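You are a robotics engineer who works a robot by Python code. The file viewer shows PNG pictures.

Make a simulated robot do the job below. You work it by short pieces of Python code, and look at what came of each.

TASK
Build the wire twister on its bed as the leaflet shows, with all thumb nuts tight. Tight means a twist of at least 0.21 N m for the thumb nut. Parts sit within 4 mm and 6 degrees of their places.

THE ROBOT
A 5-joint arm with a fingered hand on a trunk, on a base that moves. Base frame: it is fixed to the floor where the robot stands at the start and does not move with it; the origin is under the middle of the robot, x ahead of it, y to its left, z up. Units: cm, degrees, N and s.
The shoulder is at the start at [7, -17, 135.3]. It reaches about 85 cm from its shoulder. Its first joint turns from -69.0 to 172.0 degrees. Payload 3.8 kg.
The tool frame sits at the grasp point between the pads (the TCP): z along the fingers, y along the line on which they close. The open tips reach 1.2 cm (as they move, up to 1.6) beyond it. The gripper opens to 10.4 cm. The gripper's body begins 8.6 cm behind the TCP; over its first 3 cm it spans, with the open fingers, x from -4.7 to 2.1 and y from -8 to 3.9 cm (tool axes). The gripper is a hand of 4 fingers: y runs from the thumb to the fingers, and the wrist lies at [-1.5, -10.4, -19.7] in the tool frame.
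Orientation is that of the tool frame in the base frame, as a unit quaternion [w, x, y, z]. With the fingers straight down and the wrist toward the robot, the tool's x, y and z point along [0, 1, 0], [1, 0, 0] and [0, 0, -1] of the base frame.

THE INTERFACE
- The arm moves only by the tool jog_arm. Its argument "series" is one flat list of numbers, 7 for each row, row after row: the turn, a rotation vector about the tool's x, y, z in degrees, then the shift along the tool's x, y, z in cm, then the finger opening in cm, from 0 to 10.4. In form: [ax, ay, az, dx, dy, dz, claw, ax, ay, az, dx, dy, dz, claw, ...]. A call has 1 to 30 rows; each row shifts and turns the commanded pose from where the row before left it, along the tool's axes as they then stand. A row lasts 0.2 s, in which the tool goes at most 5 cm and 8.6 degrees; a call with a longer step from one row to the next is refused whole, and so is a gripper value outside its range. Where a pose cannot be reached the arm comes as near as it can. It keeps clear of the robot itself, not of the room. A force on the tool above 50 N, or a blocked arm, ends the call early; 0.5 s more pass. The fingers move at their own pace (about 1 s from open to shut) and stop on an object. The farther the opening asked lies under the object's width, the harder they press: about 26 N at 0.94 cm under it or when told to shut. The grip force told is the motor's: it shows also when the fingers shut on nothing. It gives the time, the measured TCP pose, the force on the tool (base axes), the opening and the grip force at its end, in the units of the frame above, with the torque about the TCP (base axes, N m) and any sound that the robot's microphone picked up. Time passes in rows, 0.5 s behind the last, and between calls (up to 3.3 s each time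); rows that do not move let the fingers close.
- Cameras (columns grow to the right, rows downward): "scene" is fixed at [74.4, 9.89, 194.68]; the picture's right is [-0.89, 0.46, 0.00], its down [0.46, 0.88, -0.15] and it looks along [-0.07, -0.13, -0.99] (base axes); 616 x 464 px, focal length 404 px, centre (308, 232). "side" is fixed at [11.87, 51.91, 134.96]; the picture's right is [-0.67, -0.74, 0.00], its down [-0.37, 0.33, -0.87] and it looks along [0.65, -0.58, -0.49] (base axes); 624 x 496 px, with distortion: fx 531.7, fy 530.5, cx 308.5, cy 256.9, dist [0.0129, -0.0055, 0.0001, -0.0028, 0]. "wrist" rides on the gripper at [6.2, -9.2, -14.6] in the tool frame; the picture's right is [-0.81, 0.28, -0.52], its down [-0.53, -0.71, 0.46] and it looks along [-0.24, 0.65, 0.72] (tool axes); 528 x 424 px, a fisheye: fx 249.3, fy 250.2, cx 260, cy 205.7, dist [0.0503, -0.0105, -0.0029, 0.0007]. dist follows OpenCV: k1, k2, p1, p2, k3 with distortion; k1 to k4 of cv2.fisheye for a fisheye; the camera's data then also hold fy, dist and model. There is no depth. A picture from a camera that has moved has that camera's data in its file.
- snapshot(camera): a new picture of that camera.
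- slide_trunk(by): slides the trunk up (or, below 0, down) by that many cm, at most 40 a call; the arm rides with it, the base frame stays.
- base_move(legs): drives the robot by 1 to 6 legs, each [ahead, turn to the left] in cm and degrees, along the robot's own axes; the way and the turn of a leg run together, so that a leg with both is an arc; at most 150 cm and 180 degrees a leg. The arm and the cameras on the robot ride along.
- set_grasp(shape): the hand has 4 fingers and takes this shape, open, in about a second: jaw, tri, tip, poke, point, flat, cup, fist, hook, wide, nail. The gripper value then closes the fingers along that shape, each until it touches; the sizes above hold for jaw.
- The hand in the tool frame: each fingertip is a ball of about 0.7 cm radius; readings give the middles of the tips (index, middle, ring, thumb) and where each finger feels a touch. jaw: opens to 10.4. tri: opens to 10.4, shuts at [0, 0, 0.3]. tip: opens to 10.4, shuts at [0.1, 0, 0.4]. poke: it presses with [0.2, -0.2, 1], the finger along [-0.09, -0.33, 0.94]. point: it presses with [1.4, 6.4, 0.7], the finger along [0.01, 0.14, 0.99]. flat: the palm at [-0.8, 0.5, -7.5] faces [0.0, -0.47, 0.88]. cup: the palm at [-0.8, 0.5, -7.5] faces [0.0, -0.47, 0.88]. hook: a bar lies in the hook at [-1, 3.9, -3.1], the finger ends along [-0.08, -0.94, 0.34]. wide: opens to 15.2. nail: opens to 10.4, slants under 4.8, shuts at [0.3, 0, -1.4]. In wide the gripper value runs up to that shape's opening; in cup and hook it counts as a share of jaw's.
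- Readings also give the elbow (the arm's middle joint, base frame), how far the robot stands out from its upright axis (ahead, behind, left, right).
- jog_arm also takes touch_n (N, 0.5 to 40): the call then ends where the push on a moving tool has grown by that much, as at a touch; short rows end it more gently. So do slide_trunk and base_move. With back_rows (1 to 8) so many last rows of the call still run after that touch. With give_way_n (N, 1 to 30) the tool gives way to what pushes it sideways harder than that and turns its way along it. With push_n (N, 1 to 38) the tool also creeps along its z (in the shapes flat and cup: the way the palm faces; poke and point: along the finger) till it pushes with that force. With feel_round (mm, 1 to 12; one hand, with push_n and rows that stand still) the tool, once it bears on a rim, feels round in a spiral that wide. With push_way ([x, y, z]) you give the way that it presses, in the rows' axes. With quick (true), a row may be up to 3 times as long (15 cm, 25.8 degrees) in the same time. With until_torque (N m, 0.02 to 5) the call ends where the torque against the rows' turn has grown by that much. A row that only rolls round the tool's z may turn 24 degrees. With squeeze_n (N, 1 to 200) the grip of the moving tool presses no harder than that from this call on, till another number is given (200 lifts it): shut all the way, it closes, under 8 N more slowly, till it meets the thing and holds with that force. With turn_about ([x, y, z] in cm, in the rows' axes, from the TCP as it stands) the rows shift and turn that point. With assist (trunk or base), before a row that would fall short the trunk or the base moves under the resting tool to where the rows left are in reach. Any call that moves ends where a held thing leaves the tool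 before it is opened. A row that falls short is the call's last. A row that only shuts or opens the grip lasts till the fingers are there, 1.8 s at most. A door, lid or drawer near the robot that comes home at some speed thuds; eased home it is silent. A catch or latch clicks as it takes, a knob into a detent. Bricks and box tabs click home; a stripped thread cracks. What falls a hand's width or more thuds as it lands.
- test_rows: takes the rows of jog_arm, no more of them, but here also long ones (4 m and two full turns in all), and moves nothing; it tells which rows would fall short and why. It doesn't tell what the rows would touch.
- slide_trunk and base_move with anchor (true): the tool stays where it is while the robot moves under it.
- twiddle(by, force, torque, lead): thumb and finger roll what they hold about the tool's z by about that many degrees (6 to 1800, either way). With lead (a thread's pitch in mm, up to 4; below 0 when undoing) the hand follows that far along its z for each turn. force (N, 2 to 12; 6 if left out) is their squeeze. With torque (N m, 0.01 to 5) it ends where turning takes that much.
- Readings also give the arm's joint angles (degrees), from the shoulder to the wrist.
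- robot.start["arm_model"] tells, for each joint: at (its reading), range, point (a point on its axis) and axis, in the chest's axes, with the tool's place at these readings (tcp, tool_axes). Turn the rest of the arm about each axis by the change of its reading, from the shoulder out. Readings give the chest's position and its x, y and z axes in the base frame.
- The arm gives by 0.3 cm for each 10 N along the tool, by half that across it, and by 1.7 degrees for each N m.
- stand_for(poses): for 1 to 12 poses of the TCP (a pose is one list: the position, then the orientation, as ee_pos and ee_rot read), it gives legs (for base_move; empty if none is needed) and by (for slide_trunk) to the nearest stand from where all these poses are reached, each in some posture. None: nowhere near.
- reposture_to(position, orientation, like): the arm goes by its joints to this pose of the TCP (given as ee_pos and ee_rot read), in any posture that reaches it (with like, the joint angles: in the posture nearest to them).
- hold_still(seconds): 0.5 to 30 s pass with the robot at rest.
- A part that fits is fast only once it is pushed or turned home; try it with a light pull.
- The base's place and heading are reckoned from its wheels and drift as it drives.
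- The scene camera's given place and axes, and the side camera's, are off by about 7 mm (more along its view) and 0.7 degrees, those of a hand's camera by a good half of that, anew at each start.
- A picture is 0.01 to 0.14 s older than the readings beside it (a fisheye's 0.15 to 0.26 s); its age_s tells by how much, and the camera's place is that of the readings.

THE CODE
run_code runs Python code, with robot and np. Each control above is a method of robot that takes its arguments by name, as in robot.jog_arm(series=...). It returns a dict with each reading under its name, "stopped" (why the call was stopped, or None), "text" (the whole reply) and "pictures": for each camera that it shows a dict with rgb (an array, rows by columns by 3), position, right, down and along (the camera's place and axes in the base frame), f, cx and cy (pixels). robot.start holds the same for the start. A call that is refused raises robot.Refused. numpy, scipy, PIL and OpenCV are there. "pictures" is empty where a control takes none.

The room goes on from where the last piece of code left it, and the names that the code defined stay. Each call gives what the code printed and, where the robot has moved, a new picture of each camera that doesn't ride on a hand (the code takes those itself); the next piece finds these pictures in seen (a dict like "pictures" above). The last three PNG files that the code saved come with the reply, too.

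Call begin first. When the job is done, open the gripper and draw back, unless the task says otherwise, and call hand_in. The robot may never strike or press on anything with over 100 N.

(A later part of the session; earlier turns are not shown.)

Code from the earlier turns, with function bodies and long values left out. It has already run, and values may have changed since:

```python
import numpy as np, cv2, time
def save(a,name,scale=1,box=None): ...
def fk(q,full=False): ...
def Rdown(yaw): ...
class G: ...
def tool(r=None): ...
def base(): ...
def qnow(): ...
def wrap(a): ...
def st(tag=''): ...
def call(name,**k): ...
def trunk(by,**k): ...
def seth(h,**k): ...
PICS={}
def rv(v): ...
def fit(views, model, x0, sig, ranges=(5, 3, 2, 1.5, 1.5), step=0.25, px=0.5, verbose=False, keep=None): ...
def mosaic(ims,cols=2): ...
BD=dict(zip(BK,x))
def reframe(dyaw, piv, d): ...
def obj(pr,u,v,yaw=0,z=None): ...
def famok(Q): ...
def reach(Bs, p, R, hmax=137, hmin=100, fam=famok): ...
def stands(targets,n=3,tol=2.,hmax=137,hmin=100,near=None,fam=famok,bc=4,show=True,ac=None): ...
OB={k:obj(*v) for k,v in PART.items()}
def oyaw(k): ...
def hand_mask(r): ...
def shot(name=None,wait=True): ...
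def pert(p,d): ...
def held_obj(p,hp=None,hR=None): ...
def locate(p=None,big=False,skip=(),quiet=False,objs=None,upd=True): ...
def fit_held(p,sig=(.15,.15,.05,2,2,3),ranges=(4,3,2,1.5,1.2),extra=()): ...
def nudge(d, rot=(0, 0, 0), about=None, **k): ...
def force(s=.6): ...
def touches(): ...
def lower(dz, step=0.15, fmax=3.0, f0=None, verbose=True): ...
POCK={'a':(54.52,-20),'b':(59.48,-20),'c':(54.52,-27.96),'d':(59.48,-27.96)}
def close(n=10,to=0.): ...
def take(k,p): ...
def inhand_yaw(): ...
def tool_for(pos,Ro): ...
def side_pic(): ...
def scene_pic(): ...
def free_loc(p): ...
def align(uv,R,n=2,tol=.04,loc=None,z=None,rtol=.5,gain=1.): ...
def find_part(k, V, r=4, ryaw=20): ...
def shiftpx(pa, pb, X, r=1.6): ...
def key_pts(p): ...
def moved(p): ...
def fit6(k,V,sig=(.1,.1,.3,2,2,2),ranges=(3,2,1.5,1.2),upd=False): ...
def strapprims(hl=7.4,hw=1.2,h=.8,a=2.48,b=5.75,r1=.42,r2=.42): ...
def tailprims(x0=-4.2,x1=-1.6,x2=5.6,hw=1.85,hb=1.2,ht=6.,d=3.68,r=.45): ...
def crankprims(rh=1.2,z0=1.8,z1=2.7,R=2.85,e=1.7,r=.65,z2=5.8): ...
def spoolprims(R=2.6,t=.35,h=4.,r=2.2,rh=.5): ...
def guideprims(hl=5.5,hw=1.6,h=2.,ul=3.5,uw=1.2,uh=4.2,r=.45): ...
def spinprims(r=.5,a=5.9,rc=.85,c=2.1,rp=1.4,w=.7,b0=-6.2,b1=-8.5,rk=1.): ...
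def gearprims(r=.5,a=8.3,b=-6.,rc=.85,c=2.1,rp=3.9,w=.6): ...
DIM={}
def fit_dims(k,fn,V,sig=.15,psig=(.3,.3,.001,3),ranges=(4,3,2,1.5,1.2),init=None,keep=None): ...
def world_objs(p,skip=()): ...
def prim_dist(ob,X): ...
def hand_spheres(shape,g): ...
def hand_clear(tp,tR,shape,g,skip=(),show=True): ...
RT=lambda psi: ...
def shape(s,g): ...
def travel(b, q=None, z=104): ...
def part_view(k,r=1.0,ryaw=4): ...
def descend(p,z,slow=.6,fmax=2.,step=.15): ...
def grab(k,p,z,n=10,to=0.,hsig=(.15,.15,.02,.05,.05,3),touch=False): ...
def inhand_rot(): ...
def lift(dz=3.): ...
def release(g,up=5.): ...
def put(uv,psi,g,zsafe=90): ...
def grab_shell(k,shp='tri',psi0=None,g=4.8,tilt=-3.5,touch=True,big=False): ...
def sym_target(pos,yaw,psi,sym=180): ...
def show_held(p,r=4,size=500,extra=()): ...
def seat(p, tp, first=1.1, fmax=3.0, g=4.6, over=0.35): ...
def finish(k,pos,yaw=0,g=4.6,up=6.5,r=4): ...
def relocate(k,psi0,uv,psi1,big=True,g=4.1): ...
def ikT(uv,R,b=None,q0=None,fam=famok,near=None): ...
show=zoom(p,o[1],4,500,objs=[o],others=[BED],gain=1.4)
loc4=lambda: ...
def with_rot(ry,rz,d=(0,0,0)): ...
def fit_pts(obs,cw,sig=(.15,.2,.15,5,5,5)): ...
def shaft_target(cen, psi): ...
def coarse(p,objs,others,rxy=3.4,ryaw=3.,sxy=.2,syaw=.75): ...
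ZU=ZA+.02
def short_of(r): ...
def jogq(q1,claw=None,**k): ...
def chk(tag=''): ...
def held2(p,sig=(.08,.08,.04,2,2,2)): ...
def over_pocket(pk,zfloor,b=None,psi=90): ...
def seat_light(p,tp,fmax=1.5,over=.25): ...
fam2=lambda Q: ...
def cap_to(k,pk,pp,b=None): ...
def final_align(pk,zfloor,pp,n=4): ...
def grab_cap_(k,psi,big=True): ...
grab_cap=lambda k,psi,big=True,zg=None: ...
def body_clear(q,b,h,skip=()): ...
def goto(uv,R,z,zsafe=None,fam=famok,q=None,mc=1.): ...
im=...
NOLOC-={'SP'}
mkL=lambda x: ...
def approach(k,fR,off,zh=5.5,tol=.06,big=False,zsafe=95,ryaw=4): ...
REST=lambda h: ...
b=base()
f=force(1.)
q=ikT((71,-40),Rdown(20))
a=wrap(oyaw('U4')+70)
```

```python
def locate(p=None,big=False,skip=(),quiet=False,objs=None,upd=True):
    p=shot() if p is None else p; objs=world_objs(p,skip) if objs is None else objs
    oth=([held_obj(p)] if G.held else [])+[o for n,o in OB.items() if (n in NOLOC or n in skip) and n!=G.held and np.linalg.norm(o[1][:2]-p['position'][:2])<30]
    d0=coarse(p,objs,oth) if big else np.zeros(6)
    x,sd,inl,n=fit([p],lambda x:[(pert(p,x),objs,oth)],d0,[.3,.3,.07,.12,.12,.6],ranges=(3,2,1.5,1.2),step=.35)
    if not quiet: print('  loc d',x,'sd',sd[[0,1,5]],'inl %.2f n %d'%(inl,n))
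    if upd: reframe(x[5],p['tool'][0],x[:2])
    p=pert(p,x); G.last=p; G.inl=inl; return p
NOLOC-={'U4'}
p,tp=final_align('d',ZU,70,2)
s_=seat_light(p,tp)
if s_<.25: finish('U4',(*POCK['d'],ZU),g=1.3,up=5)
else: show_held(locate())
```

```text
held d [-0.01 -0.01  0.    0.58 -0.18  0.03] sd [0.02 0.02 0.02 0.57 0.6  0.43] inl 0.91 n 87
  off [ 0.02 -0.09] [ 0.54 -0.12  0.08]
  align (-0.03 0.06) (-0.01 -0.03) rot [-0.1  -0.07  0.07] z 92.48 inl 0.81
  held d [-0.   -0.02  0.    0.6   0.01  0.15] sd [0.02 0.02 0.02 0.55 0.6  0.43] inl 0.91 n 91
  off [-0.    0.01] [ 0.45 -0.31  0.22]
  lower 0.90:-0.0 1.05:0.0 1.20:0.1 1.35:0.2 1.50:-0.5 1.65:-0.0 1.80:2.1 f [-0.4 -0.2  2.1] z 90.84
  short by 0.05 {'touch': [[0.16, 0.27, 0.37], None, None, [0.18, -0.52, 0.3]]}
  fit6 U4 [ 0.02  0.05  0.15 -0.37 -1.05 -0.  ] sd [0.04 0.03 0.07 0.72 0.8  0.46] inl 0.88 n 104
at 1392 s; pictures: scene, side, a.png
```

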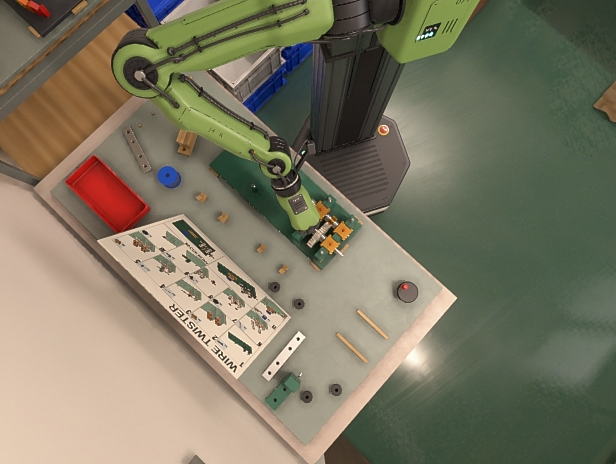

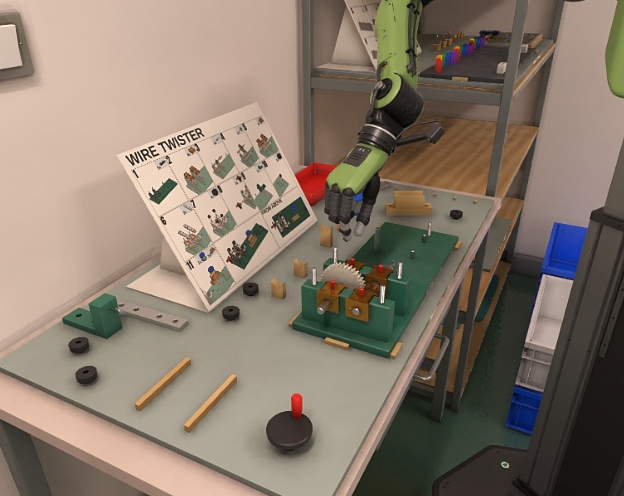

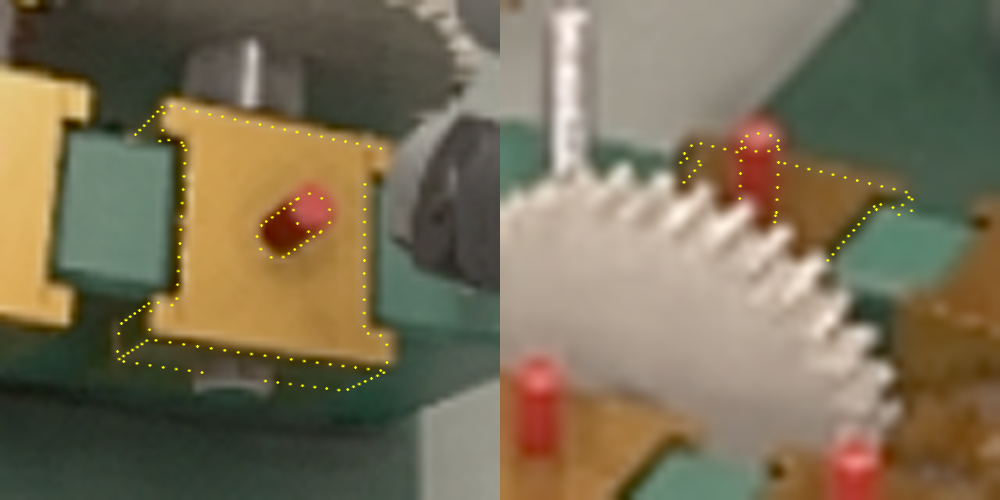

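```python
import inspect
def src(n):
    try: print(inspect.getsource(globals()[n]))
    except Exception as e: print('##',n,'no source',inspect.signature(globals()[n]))
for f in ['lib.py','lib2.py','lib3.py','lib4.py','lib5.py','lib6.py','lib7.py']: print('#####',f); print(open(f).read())
```

```text
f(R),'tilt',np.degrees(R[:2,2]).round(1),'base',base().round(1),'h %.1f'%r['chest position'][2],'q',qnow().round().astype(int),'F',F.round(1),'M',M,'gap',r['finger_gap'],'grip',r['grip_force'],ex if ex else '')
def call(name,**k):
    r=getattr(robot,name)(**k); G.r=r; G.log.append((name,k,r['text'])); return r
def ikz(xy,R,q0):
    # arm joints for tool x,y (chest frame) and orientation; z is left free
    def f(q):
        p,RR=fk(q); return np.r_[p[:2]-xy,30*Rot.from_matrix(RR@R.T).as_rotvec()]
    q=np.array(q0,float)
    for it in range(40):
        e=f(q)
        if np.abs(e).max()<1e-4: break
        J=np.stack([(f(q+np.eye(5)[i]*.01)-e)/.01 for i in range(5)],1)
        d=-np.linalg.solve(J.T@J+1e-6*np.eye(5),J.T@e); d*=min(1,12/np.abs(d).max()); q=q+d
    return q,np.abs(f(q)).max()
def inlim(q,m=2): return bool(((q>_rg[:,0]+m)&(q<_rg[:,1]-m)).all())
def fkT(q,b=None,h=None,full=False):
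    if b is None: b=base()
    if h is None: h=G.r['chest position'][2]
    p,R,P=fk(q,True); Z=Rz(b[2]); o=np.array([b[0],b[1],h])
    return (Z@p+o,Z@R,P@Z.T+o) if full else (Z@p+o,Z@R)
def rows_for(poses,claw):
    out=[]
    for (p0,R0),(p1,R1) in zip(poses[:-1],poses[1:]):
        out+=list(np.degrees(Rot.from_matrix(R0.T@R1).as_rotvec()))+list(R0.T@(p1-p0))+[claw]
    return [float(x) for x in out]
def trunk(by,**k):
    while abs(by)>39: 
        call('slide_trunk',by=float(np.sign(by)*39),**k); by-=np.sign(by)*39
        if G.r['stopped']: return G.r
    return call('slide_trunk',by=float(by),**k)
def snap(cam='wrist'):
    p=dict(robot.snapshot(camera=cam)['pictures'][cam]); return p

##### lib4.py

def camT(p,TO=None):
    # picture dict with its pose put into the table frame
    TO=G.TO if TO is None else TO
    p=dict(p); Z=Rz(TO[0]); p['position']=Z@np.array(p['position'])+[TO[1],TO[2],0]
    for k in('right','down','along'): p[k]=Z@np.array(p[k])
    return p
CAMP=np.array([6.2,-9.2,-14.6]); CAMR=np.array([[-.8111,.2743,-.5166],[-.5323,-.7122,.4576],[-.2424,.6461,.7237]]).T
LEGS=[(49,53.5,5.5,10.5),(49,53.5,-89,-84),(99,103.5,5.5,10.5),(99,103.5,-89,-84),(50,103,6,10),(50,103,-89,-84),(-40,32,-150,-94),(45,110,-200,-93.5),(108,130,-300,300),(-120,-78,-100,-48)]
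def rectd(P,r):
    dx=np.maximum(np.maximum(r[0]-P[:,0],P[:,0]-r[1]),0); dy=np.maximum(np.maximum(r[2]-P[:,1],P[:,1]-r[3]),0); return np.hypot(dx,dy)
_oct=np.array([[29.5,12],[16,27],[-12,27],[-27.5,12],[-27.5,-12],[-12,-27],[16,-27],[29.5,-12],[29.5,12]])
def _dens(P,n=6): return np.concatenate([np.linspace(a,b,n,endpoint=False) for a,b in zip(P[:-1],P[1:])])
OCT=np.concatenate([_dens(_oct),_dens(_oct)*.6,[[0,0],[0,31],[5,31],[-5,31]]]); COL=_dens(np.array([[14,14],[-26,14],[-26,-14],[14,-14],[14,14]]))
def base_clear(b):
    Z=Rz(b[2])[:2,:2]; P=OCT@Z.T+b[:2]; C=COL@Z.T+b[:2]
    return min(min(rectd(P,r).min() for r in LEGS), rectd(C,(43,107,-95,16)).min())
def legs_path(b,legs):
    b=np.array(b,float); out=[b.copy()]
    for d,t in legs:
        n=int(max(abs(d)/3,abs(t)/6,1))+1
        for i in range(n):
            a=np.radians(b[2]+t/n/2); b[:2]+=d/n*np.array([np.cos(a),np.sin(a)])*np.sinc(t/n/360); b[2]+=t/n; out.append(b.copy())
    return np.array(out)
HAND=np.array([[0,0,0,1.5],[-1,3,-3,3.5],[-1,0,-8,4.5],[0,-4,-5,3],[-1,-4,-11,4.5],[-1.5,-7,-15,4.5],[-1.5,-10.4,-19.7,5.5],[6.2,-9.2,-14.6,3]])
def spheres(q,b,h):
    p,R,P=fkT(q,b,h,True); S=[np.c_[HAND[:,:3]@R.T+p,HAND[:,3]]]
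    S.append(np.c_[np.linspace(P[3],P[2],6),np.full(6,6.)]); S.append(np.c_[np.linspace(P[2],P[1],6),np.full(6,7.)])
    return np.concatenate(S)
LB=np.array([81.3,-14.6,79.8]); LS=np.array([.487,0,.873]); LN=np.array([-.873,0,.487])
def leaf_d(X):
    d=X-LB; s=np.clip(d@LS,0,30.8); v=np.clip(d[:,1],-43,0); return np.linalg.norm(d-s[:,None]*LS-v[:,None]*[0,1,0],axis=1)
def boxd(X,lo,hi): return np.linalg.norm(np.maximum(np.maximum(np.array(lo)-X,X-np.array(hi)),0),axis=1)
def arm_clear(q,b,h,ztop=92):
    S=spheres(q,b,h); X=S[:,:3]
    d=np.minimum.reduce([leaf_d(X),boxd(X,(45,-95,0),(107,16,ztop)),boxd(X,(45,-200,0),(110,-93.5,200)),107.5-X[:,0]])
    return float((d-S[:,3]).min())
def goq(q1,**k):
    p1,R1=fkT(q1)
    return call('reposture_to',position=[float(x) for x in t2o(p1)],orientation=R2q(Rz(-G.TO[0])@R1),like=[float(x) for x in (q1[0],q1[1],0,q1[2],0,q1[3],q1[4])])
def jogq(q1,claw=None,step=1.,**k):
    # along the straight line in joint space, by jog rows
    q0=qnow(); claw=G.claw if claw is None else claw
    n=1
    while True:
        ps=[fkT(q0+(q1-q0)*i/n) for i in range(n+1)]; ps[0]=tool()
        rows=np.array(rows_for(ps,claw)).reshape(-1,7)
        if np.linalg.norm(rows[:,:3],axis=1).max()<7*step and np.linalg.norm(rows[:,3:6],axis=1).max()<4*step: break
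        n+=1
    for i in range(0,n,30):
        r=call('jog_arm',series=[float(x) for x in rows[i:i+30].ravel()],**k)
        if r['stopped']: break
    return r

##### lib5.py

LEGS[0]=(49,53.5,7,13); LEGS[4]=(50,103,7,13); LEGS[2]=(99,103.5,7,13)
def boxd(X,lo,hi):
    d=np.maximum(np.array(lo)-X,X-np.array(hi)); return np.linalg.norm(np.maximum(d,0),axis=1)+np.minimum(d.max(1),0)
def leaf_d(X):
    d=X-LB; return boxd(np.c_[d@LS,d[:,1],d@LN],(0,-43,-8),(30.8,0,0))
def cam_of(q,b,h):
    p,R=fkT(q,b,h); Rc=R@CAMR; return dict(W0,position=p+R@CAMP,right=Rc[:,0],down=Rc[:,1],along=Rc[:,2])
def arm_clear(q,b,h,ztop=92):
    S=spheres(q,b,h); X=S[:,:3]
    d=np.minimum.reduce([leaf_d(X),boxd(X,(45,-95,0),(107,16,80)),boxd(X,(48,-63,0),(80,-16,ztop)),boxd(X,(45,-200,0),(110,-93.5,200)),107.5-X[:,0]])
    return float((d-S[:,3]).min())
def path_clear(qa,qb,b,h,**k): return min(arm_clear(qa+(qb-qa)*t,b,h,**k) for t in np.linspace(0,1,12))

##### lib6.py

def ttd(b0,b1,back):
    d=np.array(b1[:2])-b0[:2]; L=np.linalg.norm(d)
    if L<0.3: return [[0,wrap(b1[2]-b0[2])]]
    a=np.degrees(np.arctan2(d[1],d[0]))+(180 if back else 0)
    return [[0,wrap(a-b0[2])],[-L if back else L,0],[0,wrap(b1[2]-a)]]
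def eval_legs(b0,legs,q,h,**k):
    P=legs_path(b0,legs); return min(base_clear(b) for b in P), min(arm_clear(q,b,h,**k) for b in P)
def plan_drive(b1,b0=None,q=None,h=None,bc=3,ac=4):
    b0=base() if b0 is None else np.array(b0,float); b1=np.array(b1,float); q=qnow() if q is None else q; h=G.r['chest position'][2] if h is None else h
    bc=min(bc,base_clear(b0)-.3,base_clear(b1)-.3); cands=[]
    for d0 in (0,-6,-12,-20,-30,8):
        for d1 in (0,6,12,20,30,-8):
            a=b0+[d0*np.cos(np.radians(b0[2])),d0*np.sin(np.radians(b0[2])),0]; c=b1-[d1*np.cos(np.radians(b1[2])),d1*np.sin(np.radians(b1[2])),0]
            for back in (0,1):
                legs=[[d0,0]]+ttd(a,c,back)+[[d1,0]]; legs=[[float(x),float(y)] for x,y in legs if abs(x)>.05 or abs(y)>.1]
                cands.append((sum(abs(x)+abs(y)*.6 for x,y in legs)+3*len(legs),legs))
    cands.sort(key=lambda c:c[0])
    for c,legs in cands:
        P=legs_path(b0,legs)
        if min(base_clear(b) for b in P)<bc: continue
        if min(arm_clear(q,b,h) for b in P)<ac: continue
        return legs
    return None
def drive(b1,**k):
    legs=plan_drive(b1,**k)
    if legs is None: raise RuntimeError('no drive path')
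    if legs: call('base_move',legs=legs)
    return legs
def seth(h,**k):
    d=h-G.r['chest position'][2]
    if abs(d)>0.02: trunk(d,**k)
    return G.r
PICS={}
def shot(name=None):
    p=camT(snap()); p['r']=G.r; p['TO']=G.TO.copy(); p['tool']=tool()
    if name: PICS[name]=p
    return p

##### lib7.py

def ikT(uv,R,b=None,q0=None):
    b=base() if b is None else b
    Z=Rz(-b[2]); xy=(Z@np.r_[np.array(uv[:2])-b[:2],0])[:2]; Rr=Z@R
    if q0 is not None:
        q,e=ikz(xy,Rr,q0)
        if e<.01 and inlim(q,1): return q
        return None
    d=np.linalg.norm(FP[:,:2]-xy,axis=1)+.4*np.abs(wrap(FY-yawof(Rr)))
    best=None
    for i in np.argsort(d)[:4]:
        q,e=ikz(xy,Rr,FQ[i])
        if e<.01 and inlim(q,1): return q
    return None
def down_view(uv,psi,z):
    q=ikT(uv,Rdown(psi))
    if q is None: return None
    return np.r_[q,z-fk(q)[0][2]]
at 1392 s; pictures: none, as the robot has not moved
```

```python
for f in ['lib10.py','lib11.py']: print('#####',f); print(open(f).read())
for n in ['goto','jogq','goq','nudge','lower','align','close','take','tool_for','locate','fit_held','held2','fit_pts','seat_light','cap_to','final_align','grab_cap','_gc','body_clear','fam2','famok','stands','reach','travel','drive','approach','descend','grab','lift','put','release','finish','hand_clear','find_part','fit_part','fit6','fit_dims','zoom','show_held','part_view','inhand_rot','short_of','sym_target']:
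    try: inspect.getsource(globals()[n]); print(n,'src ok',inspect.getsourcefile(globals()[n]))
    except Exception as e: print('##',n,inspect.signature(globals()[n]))
```

```text
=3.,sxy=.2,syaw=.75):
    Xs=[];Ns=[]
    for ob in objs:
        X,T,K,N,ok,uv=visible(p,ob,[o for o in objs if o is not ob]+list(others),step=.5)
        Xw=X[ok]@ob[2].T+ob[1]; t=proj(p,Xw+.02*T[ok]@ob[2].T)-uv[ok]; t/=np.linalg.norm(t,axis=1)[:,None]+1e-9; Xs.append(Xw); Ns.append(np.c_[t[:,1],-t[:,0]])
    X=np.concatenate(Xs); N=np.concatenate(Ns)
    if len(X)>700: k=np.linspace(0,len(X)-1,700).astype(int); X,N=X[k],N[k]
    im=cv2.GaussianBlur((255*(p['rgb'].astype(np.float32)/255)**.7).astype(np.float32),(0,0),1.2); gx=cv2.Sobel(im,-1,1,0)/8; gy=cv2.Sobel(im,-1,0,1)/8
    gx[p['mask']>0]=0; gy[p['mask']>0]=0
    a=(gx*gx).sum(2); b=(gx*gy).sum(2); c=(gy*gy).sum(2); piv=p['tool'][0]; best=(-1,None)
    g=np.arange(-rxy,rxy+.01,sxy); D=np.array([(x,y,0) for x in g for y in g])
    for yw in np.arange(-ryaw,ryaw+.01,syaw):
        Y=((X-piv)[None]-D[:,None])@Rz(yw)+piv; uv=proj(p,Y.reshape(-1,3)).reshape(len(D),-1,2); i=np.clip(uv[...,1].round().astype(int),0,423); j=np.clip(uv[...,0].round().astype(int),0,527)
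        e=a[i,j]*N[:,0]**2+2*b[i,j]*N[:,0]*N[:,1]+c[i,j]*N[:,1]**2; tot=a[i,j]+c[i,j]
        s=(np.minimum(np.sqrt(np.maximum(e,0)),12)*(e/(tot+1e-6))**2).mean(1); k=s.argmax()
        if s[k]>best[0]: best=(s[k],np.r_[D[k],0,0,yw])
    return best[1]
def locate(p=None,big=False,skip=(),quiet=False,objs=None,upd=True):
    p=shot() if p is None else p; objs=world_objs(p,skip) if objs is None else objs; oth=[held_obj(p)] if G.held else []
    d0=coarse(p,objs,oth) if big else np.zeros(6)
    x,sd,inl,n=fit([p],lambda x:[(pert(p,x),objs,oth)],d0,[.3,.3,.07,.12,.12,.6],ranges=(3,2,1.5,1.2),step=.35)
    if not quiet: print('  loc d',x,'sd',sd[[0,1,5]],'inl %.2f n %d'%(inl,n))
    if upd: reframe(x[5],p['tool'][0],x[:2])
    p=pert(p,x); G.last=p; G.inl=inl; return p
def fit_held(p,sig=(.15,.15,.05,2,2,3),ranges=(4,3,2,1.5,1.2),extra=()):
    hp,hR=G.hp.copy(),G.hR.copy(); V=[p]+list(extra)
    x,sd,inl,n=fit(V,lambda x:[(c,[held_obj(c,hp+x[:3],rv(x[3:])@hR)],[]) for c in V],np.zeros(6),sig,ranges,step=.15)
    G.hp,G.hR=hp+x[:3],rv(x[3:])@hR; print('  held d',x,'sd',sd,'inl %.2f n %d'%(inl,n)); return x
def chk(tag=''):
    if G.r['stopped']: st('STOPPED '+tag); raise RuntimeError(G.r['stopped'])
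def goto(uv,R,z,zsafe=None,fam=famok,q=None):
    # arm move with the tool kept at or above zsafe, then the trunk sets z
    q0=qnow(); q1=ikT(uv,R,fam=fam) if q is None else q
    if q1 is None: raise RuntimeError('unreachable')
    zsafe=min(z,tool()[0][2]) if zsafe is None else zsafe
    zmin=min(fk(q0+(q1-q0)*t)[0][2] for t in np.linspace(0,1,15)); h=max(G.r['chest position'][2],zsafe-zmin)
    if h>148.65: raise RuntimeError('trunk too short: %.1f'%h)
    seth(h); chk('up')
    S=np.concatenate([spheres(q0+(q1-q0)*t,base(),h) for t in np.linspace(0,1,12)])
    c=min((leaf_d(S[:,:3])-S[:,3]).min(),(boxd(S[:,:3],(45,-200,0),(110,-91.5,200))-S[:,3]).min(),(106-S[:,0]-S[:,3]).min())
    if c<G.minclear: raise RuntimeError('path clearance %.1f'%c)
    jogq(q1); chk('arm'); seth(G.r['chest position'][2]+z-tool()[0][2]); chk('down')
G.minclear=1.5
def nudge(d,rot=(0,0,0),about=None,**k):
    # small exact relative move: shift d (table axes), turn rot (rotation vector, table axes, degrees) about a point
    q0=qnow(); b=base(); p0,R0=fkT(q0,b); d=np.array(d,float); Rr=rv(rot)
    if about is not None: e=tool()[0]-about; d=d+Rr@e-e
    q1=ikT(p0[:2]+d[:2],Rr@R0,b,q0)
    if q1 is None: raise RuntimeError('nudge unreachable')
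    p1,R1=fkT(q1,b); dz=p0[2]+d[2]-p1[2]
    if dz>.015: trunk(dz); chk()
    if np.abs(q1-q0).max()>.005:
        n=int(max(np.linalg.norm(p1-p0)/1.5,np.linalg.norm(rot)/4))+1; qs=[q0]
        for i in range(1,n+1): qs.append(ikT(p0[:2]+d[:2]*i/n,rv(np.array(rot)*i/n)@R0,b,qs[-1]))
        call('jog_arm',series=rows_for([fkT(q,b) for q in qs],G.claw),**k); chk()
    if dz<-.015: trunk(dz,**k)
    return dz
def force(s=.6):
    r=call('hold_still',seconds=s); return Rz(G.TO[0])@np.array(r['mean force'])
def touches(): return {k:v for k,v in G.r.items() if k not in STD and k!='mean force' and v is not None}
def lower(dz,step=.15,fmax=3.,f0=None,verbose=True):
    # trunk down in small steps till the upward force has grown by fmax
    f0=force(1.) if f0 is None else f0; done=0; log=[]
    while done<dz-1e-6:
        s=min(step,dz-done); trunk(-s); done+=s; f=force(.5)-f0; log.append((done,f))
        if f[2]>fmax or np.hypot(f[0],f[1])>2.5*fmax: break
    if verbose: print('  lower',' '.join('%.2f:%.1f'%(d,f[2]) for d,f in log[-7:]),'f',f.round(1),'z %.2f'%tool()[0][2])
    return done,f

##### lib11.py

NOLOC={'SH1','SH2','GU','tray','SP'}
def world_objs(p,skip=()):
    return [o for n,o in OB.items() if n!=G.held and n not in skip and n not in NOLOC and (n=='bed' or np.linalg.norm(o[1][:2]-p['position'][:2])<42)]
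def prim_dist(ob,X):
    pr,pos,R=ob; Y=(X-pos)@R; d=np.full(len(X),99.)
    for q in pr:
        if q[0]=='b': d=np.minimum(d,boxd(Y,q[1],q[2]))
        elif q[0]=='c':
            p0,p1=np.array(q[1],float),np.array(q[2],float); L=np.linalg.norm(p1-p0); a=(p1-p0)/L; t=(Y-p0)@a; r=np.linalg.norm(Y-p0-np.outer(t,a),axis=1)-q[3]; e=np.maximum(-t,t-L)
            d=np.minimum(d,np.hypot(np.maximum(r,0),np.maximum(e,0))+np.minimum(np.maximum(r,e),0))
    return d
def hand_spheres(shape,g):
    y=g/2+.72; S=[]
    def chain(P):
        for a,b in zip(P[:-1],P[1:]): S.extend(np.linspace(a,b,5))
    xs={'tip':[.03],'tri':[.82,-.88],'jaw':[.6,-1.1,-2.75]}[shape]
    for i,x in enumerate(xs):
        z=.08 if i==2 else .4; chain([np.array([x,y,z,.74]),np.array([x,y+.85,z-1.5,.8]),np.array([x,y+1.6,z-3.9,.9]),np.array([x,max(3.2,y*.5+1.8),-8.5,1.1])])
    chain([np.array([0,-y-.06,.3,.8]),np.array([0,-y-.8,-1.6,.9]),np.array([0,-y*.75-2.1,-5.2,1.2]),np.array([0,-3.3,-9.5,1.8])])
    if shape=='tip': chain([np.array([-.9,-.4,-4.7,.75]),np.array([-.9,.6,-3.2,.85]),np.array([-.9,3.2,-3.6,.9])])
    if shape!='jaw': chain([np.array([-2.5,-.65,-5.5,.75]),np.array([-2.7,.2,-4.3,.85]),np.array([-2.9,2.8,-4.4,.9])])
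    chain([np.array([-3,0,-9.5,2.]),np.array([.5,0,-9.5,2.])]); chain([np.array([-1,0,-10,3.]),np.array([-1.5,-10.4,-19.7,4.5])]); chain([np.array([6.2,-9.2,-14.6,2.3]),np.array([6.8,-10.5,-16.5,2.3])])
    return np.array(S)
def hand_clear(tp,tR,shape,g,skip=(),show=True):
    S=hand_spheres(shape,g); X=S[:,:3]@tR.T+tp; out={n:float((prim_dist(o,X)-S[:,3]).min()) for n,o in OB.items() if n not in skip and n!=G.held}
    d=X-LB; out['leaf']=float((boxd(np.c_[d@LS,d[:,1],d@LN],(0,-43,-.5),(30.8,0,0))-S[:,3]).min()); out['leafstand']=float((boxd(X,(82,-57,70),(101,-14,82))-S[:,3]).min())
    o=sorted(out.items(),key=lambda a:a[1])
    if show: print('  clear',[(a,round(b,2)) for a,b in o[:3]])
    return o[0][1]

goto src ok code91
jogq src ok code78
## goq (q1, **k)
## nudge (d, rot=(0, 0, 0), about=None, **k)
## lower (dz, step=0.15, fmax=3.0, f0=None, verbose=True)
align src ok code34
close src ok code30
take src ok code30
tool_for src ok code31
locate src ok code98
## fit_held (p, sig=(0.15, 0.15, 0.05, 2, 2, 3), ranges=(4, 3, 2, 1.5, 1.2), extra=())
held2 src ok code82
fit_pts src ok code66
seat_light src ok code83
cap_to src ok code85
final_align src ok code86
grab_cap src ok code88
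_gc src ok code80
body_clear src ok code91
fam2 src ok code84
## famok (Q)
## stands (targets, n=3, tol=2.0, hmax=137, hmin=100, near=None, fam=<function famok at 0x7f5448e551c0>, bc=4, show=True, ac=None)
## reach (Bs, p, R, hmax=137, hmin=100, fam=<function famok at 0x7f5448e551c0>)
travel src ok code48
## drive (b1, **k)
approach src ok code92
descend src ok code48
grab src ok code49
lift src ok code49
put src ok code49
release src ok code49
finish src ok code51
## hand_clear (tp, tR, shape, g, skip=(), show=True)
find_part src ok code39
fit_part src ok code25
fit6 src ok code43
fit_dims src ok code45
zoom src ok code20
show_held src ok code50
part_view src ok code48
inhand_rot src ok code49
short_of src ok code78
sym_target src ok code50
at 1392 s; pictures: none, as the robot has not moved
```

```python
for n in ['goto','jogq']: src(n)
print(PICS.keys()); print(DIM); st()
sc_=scene_pic(); sd_=side_pic()
save(sc_['rgb'],'a.png',2); save(sd_['rgb'],'b.png',2)
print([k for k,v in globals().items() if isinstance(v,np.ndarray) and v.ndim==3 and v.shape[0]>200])
```

```text
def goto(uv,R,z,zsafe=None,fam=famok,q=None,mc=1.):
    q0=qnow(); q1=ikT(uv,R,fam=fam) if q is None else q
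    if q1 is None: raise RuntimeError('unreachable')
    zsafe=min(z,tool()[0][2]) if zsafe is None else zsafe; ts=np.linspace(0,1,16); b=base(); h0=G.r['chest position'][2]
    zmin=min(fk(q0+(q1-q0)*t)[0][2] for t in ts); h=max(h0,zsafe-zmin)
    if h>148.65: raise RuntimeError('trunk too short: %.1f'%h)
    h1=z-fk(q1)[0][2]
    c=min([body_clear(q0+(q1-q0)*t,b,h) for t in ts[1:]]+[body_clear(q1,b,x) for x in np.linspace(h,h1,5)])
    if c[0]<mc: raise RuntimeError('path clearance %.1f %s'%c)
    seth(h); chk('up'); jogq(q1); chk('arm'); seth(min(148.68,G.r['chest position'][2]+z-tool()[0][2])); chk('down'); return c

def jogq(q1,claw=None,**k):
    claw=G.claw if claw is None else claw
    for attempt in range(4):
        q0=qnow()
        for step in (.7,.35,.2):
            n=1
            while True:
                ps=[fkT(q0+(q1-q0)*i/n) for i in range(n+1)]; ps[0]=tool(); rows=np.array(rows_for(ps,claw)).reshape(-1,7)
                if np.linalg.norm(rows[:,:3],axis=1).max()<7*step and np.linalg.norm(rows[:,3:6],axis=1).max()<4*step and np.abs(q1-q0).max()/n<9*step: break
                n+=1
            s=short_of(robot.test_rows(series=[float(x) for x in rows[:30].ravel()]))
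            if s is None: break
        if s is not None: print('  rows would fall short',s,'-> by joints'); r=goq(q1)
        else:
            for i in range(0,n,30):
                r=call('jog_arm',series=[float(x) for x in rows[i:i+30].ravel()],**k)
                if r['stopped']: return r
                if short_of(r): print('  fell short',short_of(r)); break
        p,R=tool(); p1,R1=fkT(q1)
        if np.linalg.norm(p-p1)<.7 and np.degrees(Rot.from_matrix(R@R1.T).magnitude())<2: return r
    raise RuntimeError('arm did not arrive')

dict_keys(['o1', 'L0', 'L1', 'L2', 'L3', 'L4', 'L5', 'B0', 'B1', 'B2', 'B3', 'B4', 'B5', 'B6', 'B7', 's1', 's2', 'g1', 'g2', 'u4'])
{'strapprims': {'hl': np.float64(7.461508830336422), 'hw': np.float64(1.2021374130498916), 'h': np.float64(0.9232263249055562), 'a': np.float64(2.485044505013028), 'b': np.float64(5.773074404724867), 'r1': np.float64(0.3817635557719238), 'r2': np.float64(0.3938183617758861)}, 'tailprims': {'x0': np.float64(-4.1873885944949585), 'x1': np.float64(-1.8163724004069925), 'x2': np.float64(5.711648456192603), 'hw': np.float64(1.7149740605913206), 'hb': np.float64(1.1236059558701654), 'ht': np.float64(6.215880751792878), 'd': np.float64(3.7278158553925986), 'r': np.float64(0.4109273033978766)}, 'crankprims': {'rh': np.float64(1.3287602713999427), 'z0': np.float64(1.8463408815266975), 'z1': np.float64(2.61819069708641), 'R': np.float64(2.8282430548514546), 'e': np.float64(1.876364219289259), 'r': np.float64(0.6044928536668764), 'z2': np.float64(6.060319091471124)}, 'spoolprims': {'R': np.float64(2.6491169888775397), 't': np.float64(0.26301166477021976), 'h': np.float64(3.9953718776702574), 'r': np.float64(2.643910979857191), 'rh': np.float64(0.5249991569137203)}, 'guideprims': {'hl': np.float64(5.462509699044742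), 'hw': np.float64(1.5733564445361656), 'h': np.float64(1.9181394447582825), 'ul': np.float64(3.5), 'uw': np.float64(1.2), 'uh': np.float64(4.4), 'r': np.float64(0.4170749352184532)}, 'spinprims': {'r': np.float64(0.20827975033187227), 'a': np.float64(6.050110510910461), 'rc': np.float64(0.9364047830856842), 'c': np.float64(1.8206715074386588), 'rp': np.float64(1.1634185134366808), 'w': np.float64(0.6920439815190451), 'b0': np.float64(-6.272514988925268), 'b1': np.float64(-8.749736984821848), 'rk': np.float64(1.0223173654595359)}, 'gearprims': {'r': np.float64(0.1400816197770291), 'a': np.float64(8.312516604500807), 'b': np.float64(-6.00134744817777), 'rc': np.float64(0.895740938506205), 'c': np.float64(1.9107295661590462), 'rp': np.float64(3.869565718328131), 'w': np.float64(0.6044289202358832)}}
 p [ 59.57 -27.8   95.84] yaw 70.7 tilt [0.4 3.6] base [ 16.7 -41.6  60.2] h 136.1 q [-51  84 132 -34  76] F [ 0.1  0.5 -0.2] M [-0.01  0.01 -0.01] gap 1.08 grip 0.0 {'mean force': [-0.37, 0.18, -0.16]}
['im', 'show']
at 1392 s; pictures: a.png, b.png
```

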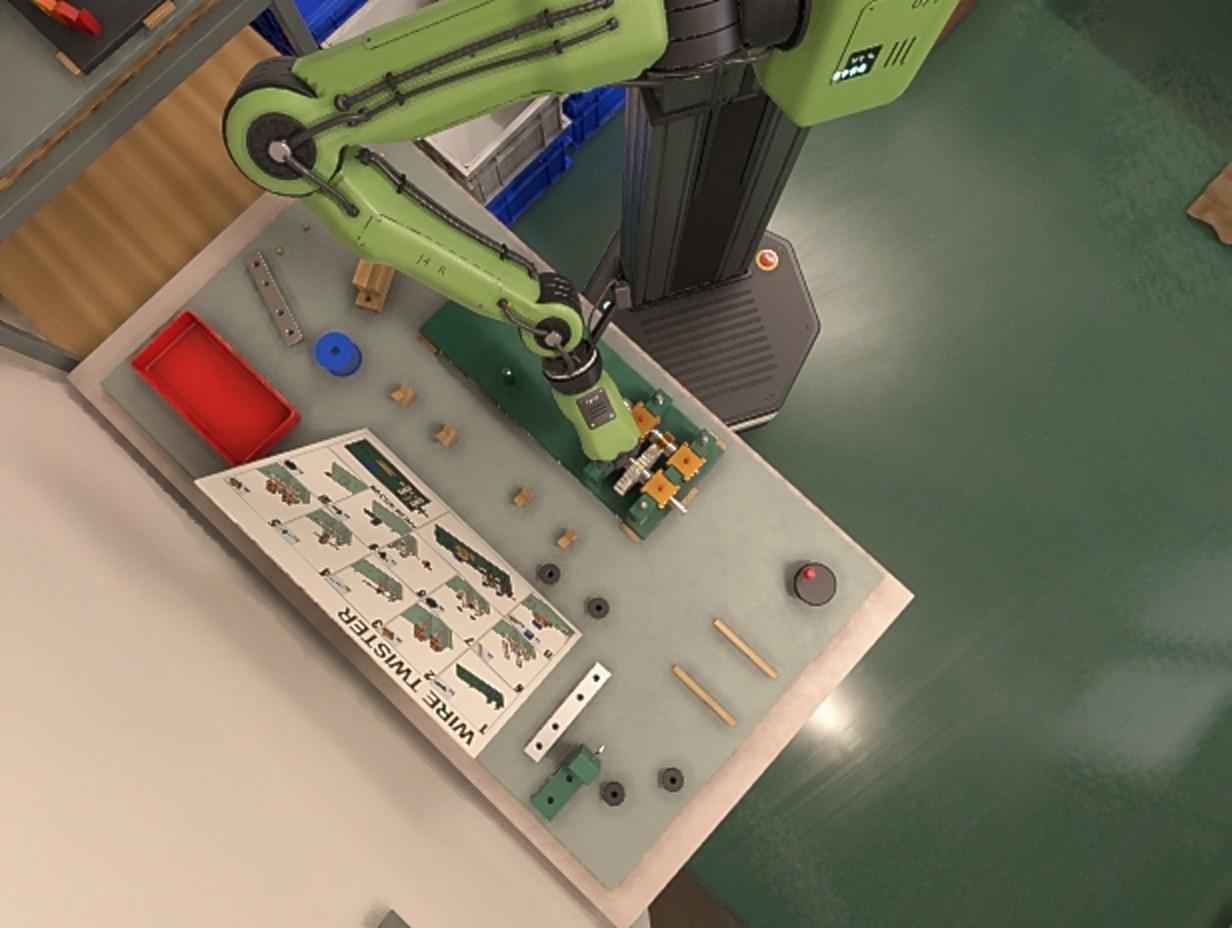

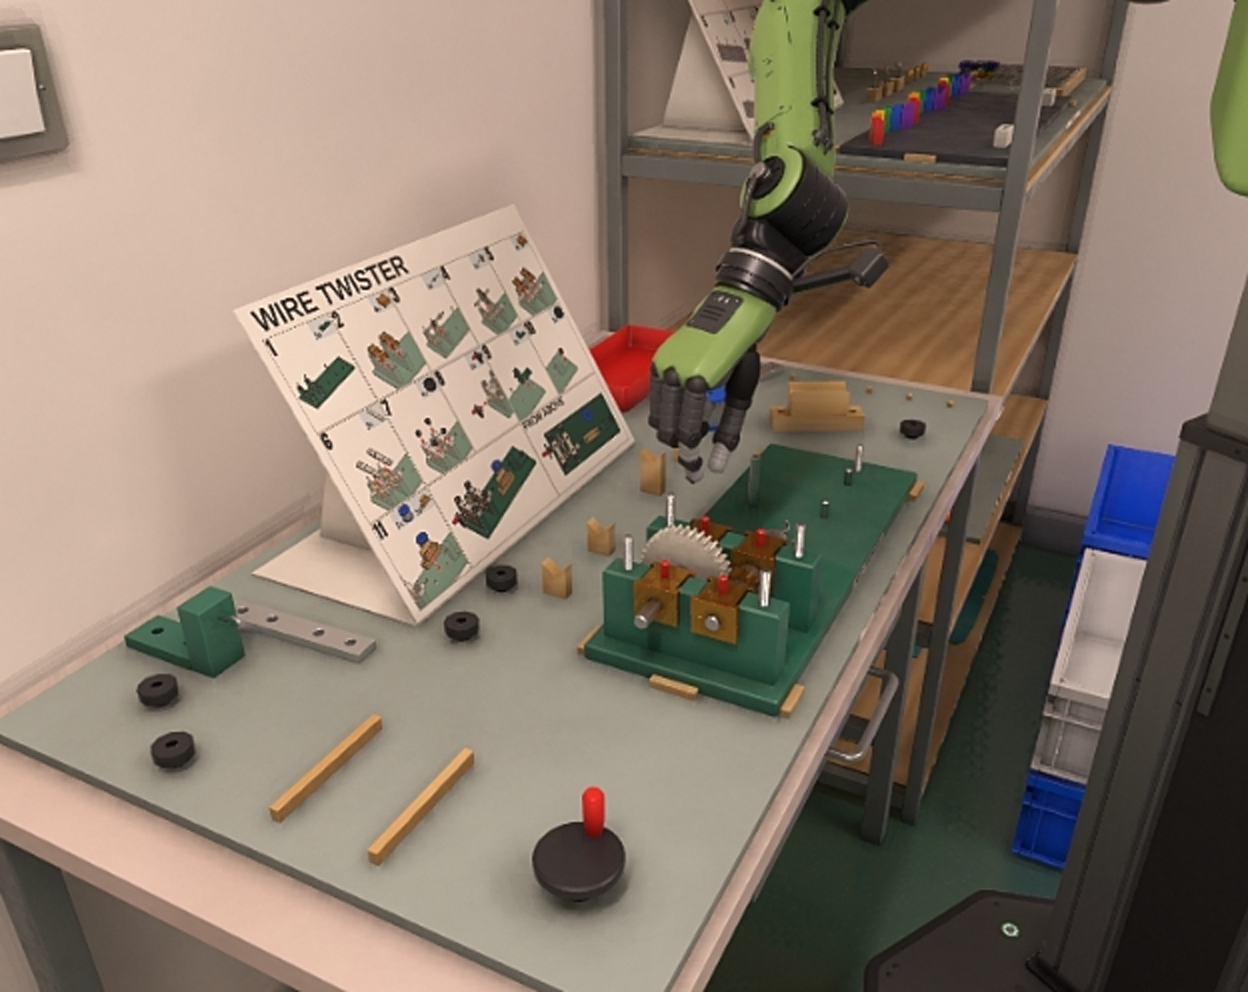

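```python
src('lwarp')
for k in ['L0','L1','L2','L3','L4','L5']: print(k,PICS[k]['position'].round(1))
save(mosaic([PICS[k]['rgb'] for k in ['L0','L1','L2','L3','L4','L5']],3),'a.png',1)
print(im.shape, show.shape)
```

```text
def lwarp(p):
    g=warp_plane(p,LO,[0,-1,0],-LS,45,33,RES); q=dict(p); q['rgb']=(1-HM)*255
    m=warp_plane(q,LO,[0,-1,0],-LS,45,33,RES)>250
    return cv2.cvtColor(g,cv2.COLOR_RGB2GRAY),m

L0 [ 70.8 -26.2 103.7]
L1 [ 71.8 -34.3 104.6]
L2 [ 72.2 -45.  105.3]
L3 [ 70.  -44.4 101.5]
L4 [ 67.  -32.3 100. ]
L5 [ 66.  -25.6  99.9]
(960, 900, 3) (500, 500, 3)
at 1392 s; pictures: a.png
```

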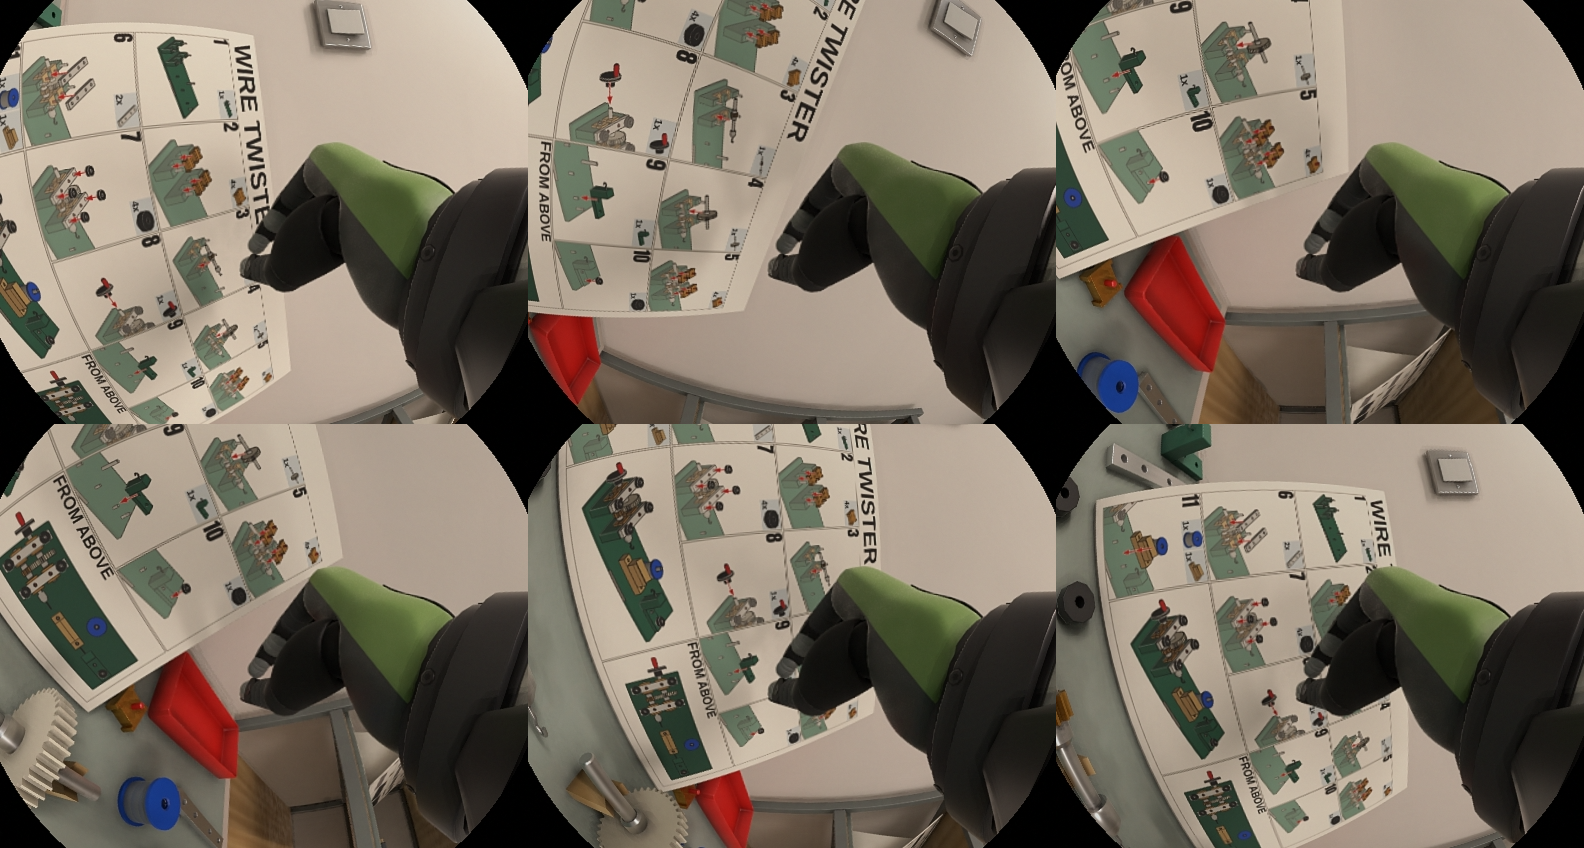

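```python
print(G.Bs.min(0),G.Bs.max(0),len(G.Bs),G.TO)
print(OB['U1'][0]); print(OB['U1'][1:], BD)
def sol(b,p,R,fam=famok,hmax=146):
    q,h,m=reach(np.array(b,float)[None],np.array(p,float),R,hmax,90,fam); return (None,None,None) if m[0]<-50 else (q[0],h[0],m[0])
for u in (83,84.5,86,89):
    R=Rdown(92.4); p=np.array([u,-9.1,82.55]); print(u); hand_clear(p,R,'tri',3.6,['S1'])
    for b in stands([(p,R)],3,show=False):
        q,h,m=sol(b,p,R); print('   ',b,q.round(),int(h),round(m),body_clear(q,b,h,skip=['S1']+['N2','T']))
print('psi -90'); p=np.array([89,-9,82.55]); hand_clear(p,Rdown(-87.6),'tri',3.6,['S1']); stands([(p,Rdown(-87.6))])
print('S2'); p=np.array([76.55,-79.73,82.55]); hand_clear(p,Rdown(-18.6),'tri',3.6,['S2']); stands([(p,Rdown(-18.6))],6)
```

```text
[-16. -63. -80.] [ 77.  78. 130.] 17442 [-17.65   0.24   0.07]
[('b', (-1.49, -1.25, 0), (1.49, 1.25, 1.47)), ('b', (-1.87, 1.25, 0), (1.87, 1.8, 1.47)), ('b', (-1.87, -1.8, 0), (1.87, -1.25, 1.47)), ('c', (0, 0, 1.47), (0, 0, 2.8200000000000003), 0.29)]
(array([ 59.48, -20.  ,  87.84]), array([[1., 0., 0.],
       [0., 1., 0.],
       [0., 0., 1.]])) {'u': 57, 'v': -20, 'yaw': 0, 'zt': 81.45, 'zp': np.float64(82.88362438137725), 'zf': np.float64(86.31543036674161), 'ztop': np.float64(89.222789282157), 'zs': np.float64(92.39288724165795), 'hl': np.float64(7.435217777615567), 'pi': np.float64(0.9386023661056163), 'po': np.float64(4.023139937783251), 'ht': np.float64(1.1955959865179189), 'sp': np.float64(7.956498325624017), 'so': np.float64(5.752326091043332), 'sr': np.float64(0.34100768636212025), 'pw': np.float64(8.437266408881326), 'vl': np.float64(2.9192736978476743), 'vr': np.float64(-40.775552692624636), 'g1': np.float64(-18.106449742426484), 'g2': np.float64(-26.679320775261203), 't1': np.float64(-34.66617272007294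), 't2': np.float64(-38.349349472106574), 'pa': np.float64(4.720188395739959), 'pb': np.float64(-25.872346015846663), 'zpin': np.float64(84.5829566757953), 'zpost': np.float64(88.43623615820043), 'zs2': np.float64(85.99327020725949), 'rpin': np.float64(0.3731373003464329)}
83
  clear [('leaf', 0.44), ('leafstand', 1.43), ('T', 4.32)]
    [ 17. -42.  70.] [-47. 122.  71.  35. 105.] 106 19 (-0.043194811655505205, 'leaf')
    [ 14. -30.  60.] [-45. 122.  70.  42.  97.] 105 21 (-0.04267231416023343, 'leaf')
    [ 17. -42.  90.] [-53.  90.  59.  32.  88.] 122 13 (-0.04444563103610566, 'leaf')
84.5
  clear [('leaf', -0.85), ('leafstand', 1.43), ('T', 2.9)]
    [ 17. -42.  70.] [-46. 123.  66.  40. 105.] 104 20 (-1.352320018045745, 'leaf')
    [ 14. -27.  60.] [-47. 119.  67.  45.  93.] 106 19 (-1.3519169590608984, 'leaf')
    [ 17. -42.  90.] [-53.  91.  55.  36.  89.] 121 13 (-1.353546877383521, 'leaf')
86
  clear [('leaf', -2.14), ('leafstand', 1.43), ('T', 1.59)]
    [ 17. -39.  70.] [-48. 119.  64.  41. 101.] 106 18 (-2.661720535211255, 'leaf')
    [ 14. -24.  60.] [-48. 116.  62.  49.  90.] 107 18 (-2.6610831241210917, 'leaf')
    [ 17. -42.  90.] [-53.  92.  51.  40.  90.] 119 13 (-2.662600673113706, 'leaf')
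89
  clear [('leaf', -4.2), ('T', 0.2), ('leafstand', 1.43)]
    [ 17. -42.  80.] [-51. 109.  48.  50.  99.] 108 15 (-5.280030058284302, 'leaf')
    [ 17. -30.  70.] [-51. 108.  58.  46.  90.] 112 15 (-5.280471239769782, 'leaf')
    [ 14. -15.  60.] [-51. 108.  49.  61.  83.] 108 15 (-5.279003481531172, 'leaf')
psi -90
  clear [('T', 0.77), ('leafstand', 1.43), ('leaf', 1.82)]
stand [44. 48.  0.] margin 12.0 clear 8.0 of 40 [([14, 38, 65, -75, 79], 132)]
stand [ 56.  51. -10.] margin 12.0 clear 8.6 of 40 [([5, 36, 73, -70, 77], 136)]
stand [ 68.  54. -30.] margin 12.0 clear 8.5 of 40 [([9, 31, 90, -79, 58], 128)]
S2
  clear [('tray', 3.33), ('GU', 8.86), ('SP', 9.09)]
stand [ 17. -33.  50.] margin 11.8 clear 6.3 of 65 [([-52, 61, 43, 7, 118], 135)]
stand [ 11. -42.  70.] margin 5.1 clear 14.1 of 65 [([-51, 51, 26, 13, 126], 136)]
stand [ 17. -21.  40.] margin 5.9 clear 6.3 of 65 [([-60, 75, 29, 29, 126], 122)]
stand [ 23. -21.   0.] margin 4.2 clear 6.0 of 65 [([-62, 123, 67, 9, 139], 114)]
stand [ 20. -21.  20.] margin 3.7 clear 5.1 of 65 [([-62, 97, 55, 13, 130], 121)]
stand [ 17. -33.  30.] margin 2.0 clear 6.9 of 65 [([-64, 91, 70, -7, 133], 127)]
at 1392 s; pictures: none, as the robot has not moved
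```

```python
print('place psi -90'); stands([(np.array([57,-20,90.4]),Rdown(-90))],4)
print('place psi 90'); stands([(np.array([57,-20,90.4]),Rdown(90)),(np.array([57,-28,90.4]),Rdown(90))],4)
for lean in (0,15,25,35):
  for u in (83,85,87,89):
    R=rv([0,-lean,0])@Rdown(92.4); p=np.array([u,-9.1,82.5]); print(lean,u,R[:,2].round(2),end=' '); hand_clear(p,R,'tip',3.6,['S1'])
R=rv([0,-25,0])@Rdown(92.4)
for b in stands([(np.array([84.,-9.1,82.5]),R),(np.array([73.,-9.1,82.5]),R)],5):
    q,h,m=sol(b,[84,-9.1,82.5],R); print(body_clear(q,b,h,skip=['S1']))
```

```text
place psi -90
stand [ 26.  45. -20.] margin 12.0 clear 8.6 of 7 [([18, 34, 78, -81, 64], 134)]
stand [11. 33.  0.] margin 11.1 clear 11.0 of 7 [([14, 38, 80, -91, 81], 134)]
stand [ 5. 24. 10.] margin 2.7 clear 12.6 of 7 [([13, 38, 83, -99, 90], 134)]
place psi 90
stand [ 14. -45.  60.] margin 12.0 clear 9.9 of 611 [([-42, 129, 129, -16, 107], 119), ([-52, 106, 127, -19, 82], 128)]
stand [  2. -42.  60.] margin 12.0 clear 21.9 of 611 [([-47, 118, 105, 5, 94], 123), ([-53, 103, 102, 6, 79], 130)]
stand [  8. -54.  70.] margin 12.0 clear 10.1 of 611 [([-46, 125, 109, -5, 109], 121), ([-51, 106, 112, -9, 91], 129)]
stand [-10. -42.  60.] margin 12.0 clear 22.2 of 611 [([-46, 122, 77, 34, 99], 115), ([-50, 110, 77, 32, 86], 123)]
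0 83 [ 0.  0. -1.]   clear [('leaf', 0.43), ('leafstand', 1.42), ('T', 4.32)]
0 85 [ 0.  0. -1.]   clear [('leaf', -1.31), ('leafstand', 1.42), ('T', 2.45)]
0 87 [ 0.  0. -1.]   clear [('leaf', -2.99), ('T', 0.9), ('leafstand', 1.42)]
0 89 [ 0.  0. -1.]   clear [('leaf', -4.22), ('T', 0.59), ('leafstand', 1.42)]
15 83 [ 0.26  0.   -0.97]   clear [('leaf', 0.86), ('leafstand', 1.42), ('N2', 4.7)]
15 85 [ 0.26  0.   -0.97]   clear [('leaf', 0.31), ('leafstand', 1.42), ('T', 3.59)]
15 87 [ 0.26  0.   -0.97]   clear [('leaf', 0.27), ('leafstand', 1.42), ('T', 1.78)]
15 89 [ 0.26  0.   -0.97]   clear [('leaf', -1.46), ('T', 0.61), ('leafstand', 1.42)]
25 83 [ 0.42  0.   -0.91]   clear [('leaf', 1.0), ('leafstand', 1.41), ('N2', 4.21)]
25 85 [ 0.42  0.   -0.91]   clear [('leaf', 0.42), ('leafstand', 1.41), ('T', 4.43)]
25 87 [ 0.42  0.   -0.91]   clear [('leaf', 0.34), ('leafstand', 1.41), ('T', 2.56)]
25 89 [ 0.42  0.   -0.91]   clear [('leaf', 0.38), ('T', 0.96), ('leafstand', 1.41)]
35 83 [ 0.57  0.   -0.82]   clear [('leaf', 1.08), ('leafstand', 1.39), ('bed', 2.71)]
35 85 [ 0.57  0.   -0.82]   clear [('leaf', 0.58), ('leafstand', 1.39), ('bed', 4.38)]
35 87 [ 0.57  0.   -0.82]   clear [('leaf', 0.32), ('leafstand', 1.39), ('T', 3.38)]
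35 89 [ 0.57  0.   -0.82]   clear [('leaf', 0.36), ('leafstand', 1.39), ('T', 1.62)]
stand [ 14. -36.  60.] margin 12.0 clear 9.9 of 446 [([-46, 129, 87, 5, 89], 106), ([-46, 130, 111, -19, 90], 111)]
stand [ 17. -42.  80.] margin 12.0 clear 9.8 of 446 [([-51, 102, 85, -7, 77], 120), ([-51, 101, 107, -29, 76], 121)]
stand [ 14. -24.  60.] margin 12.0 clear 9.9 of 446 [([-47, 105, 90, 2, 65], 117), ([-47, 97, 111, -20, 57], 121)]
stand [  5. -30.  70.] margin 12.0 clear 20.1 of 446 [([-49, 106, 63, 21, 73], 112), ([-48, 96, 89, -4, 63], 121)]
stand [ 17. -30.  80.] margin 12.0 clear 9.8 of 446 [([-46, 76, 80, -2, 50], 130), ([-42, 60, 95, -18, 34], 135)]
(-0.08314891258819102, 'table')
(-0.08043066646412966, 'table')
(-0.0821419976606188, 'table')
(-0.07968971521166224, 'table')
(-0.08100855588663136, 'table')
at 1392 s; pictures: none, as the robot has not moved
```

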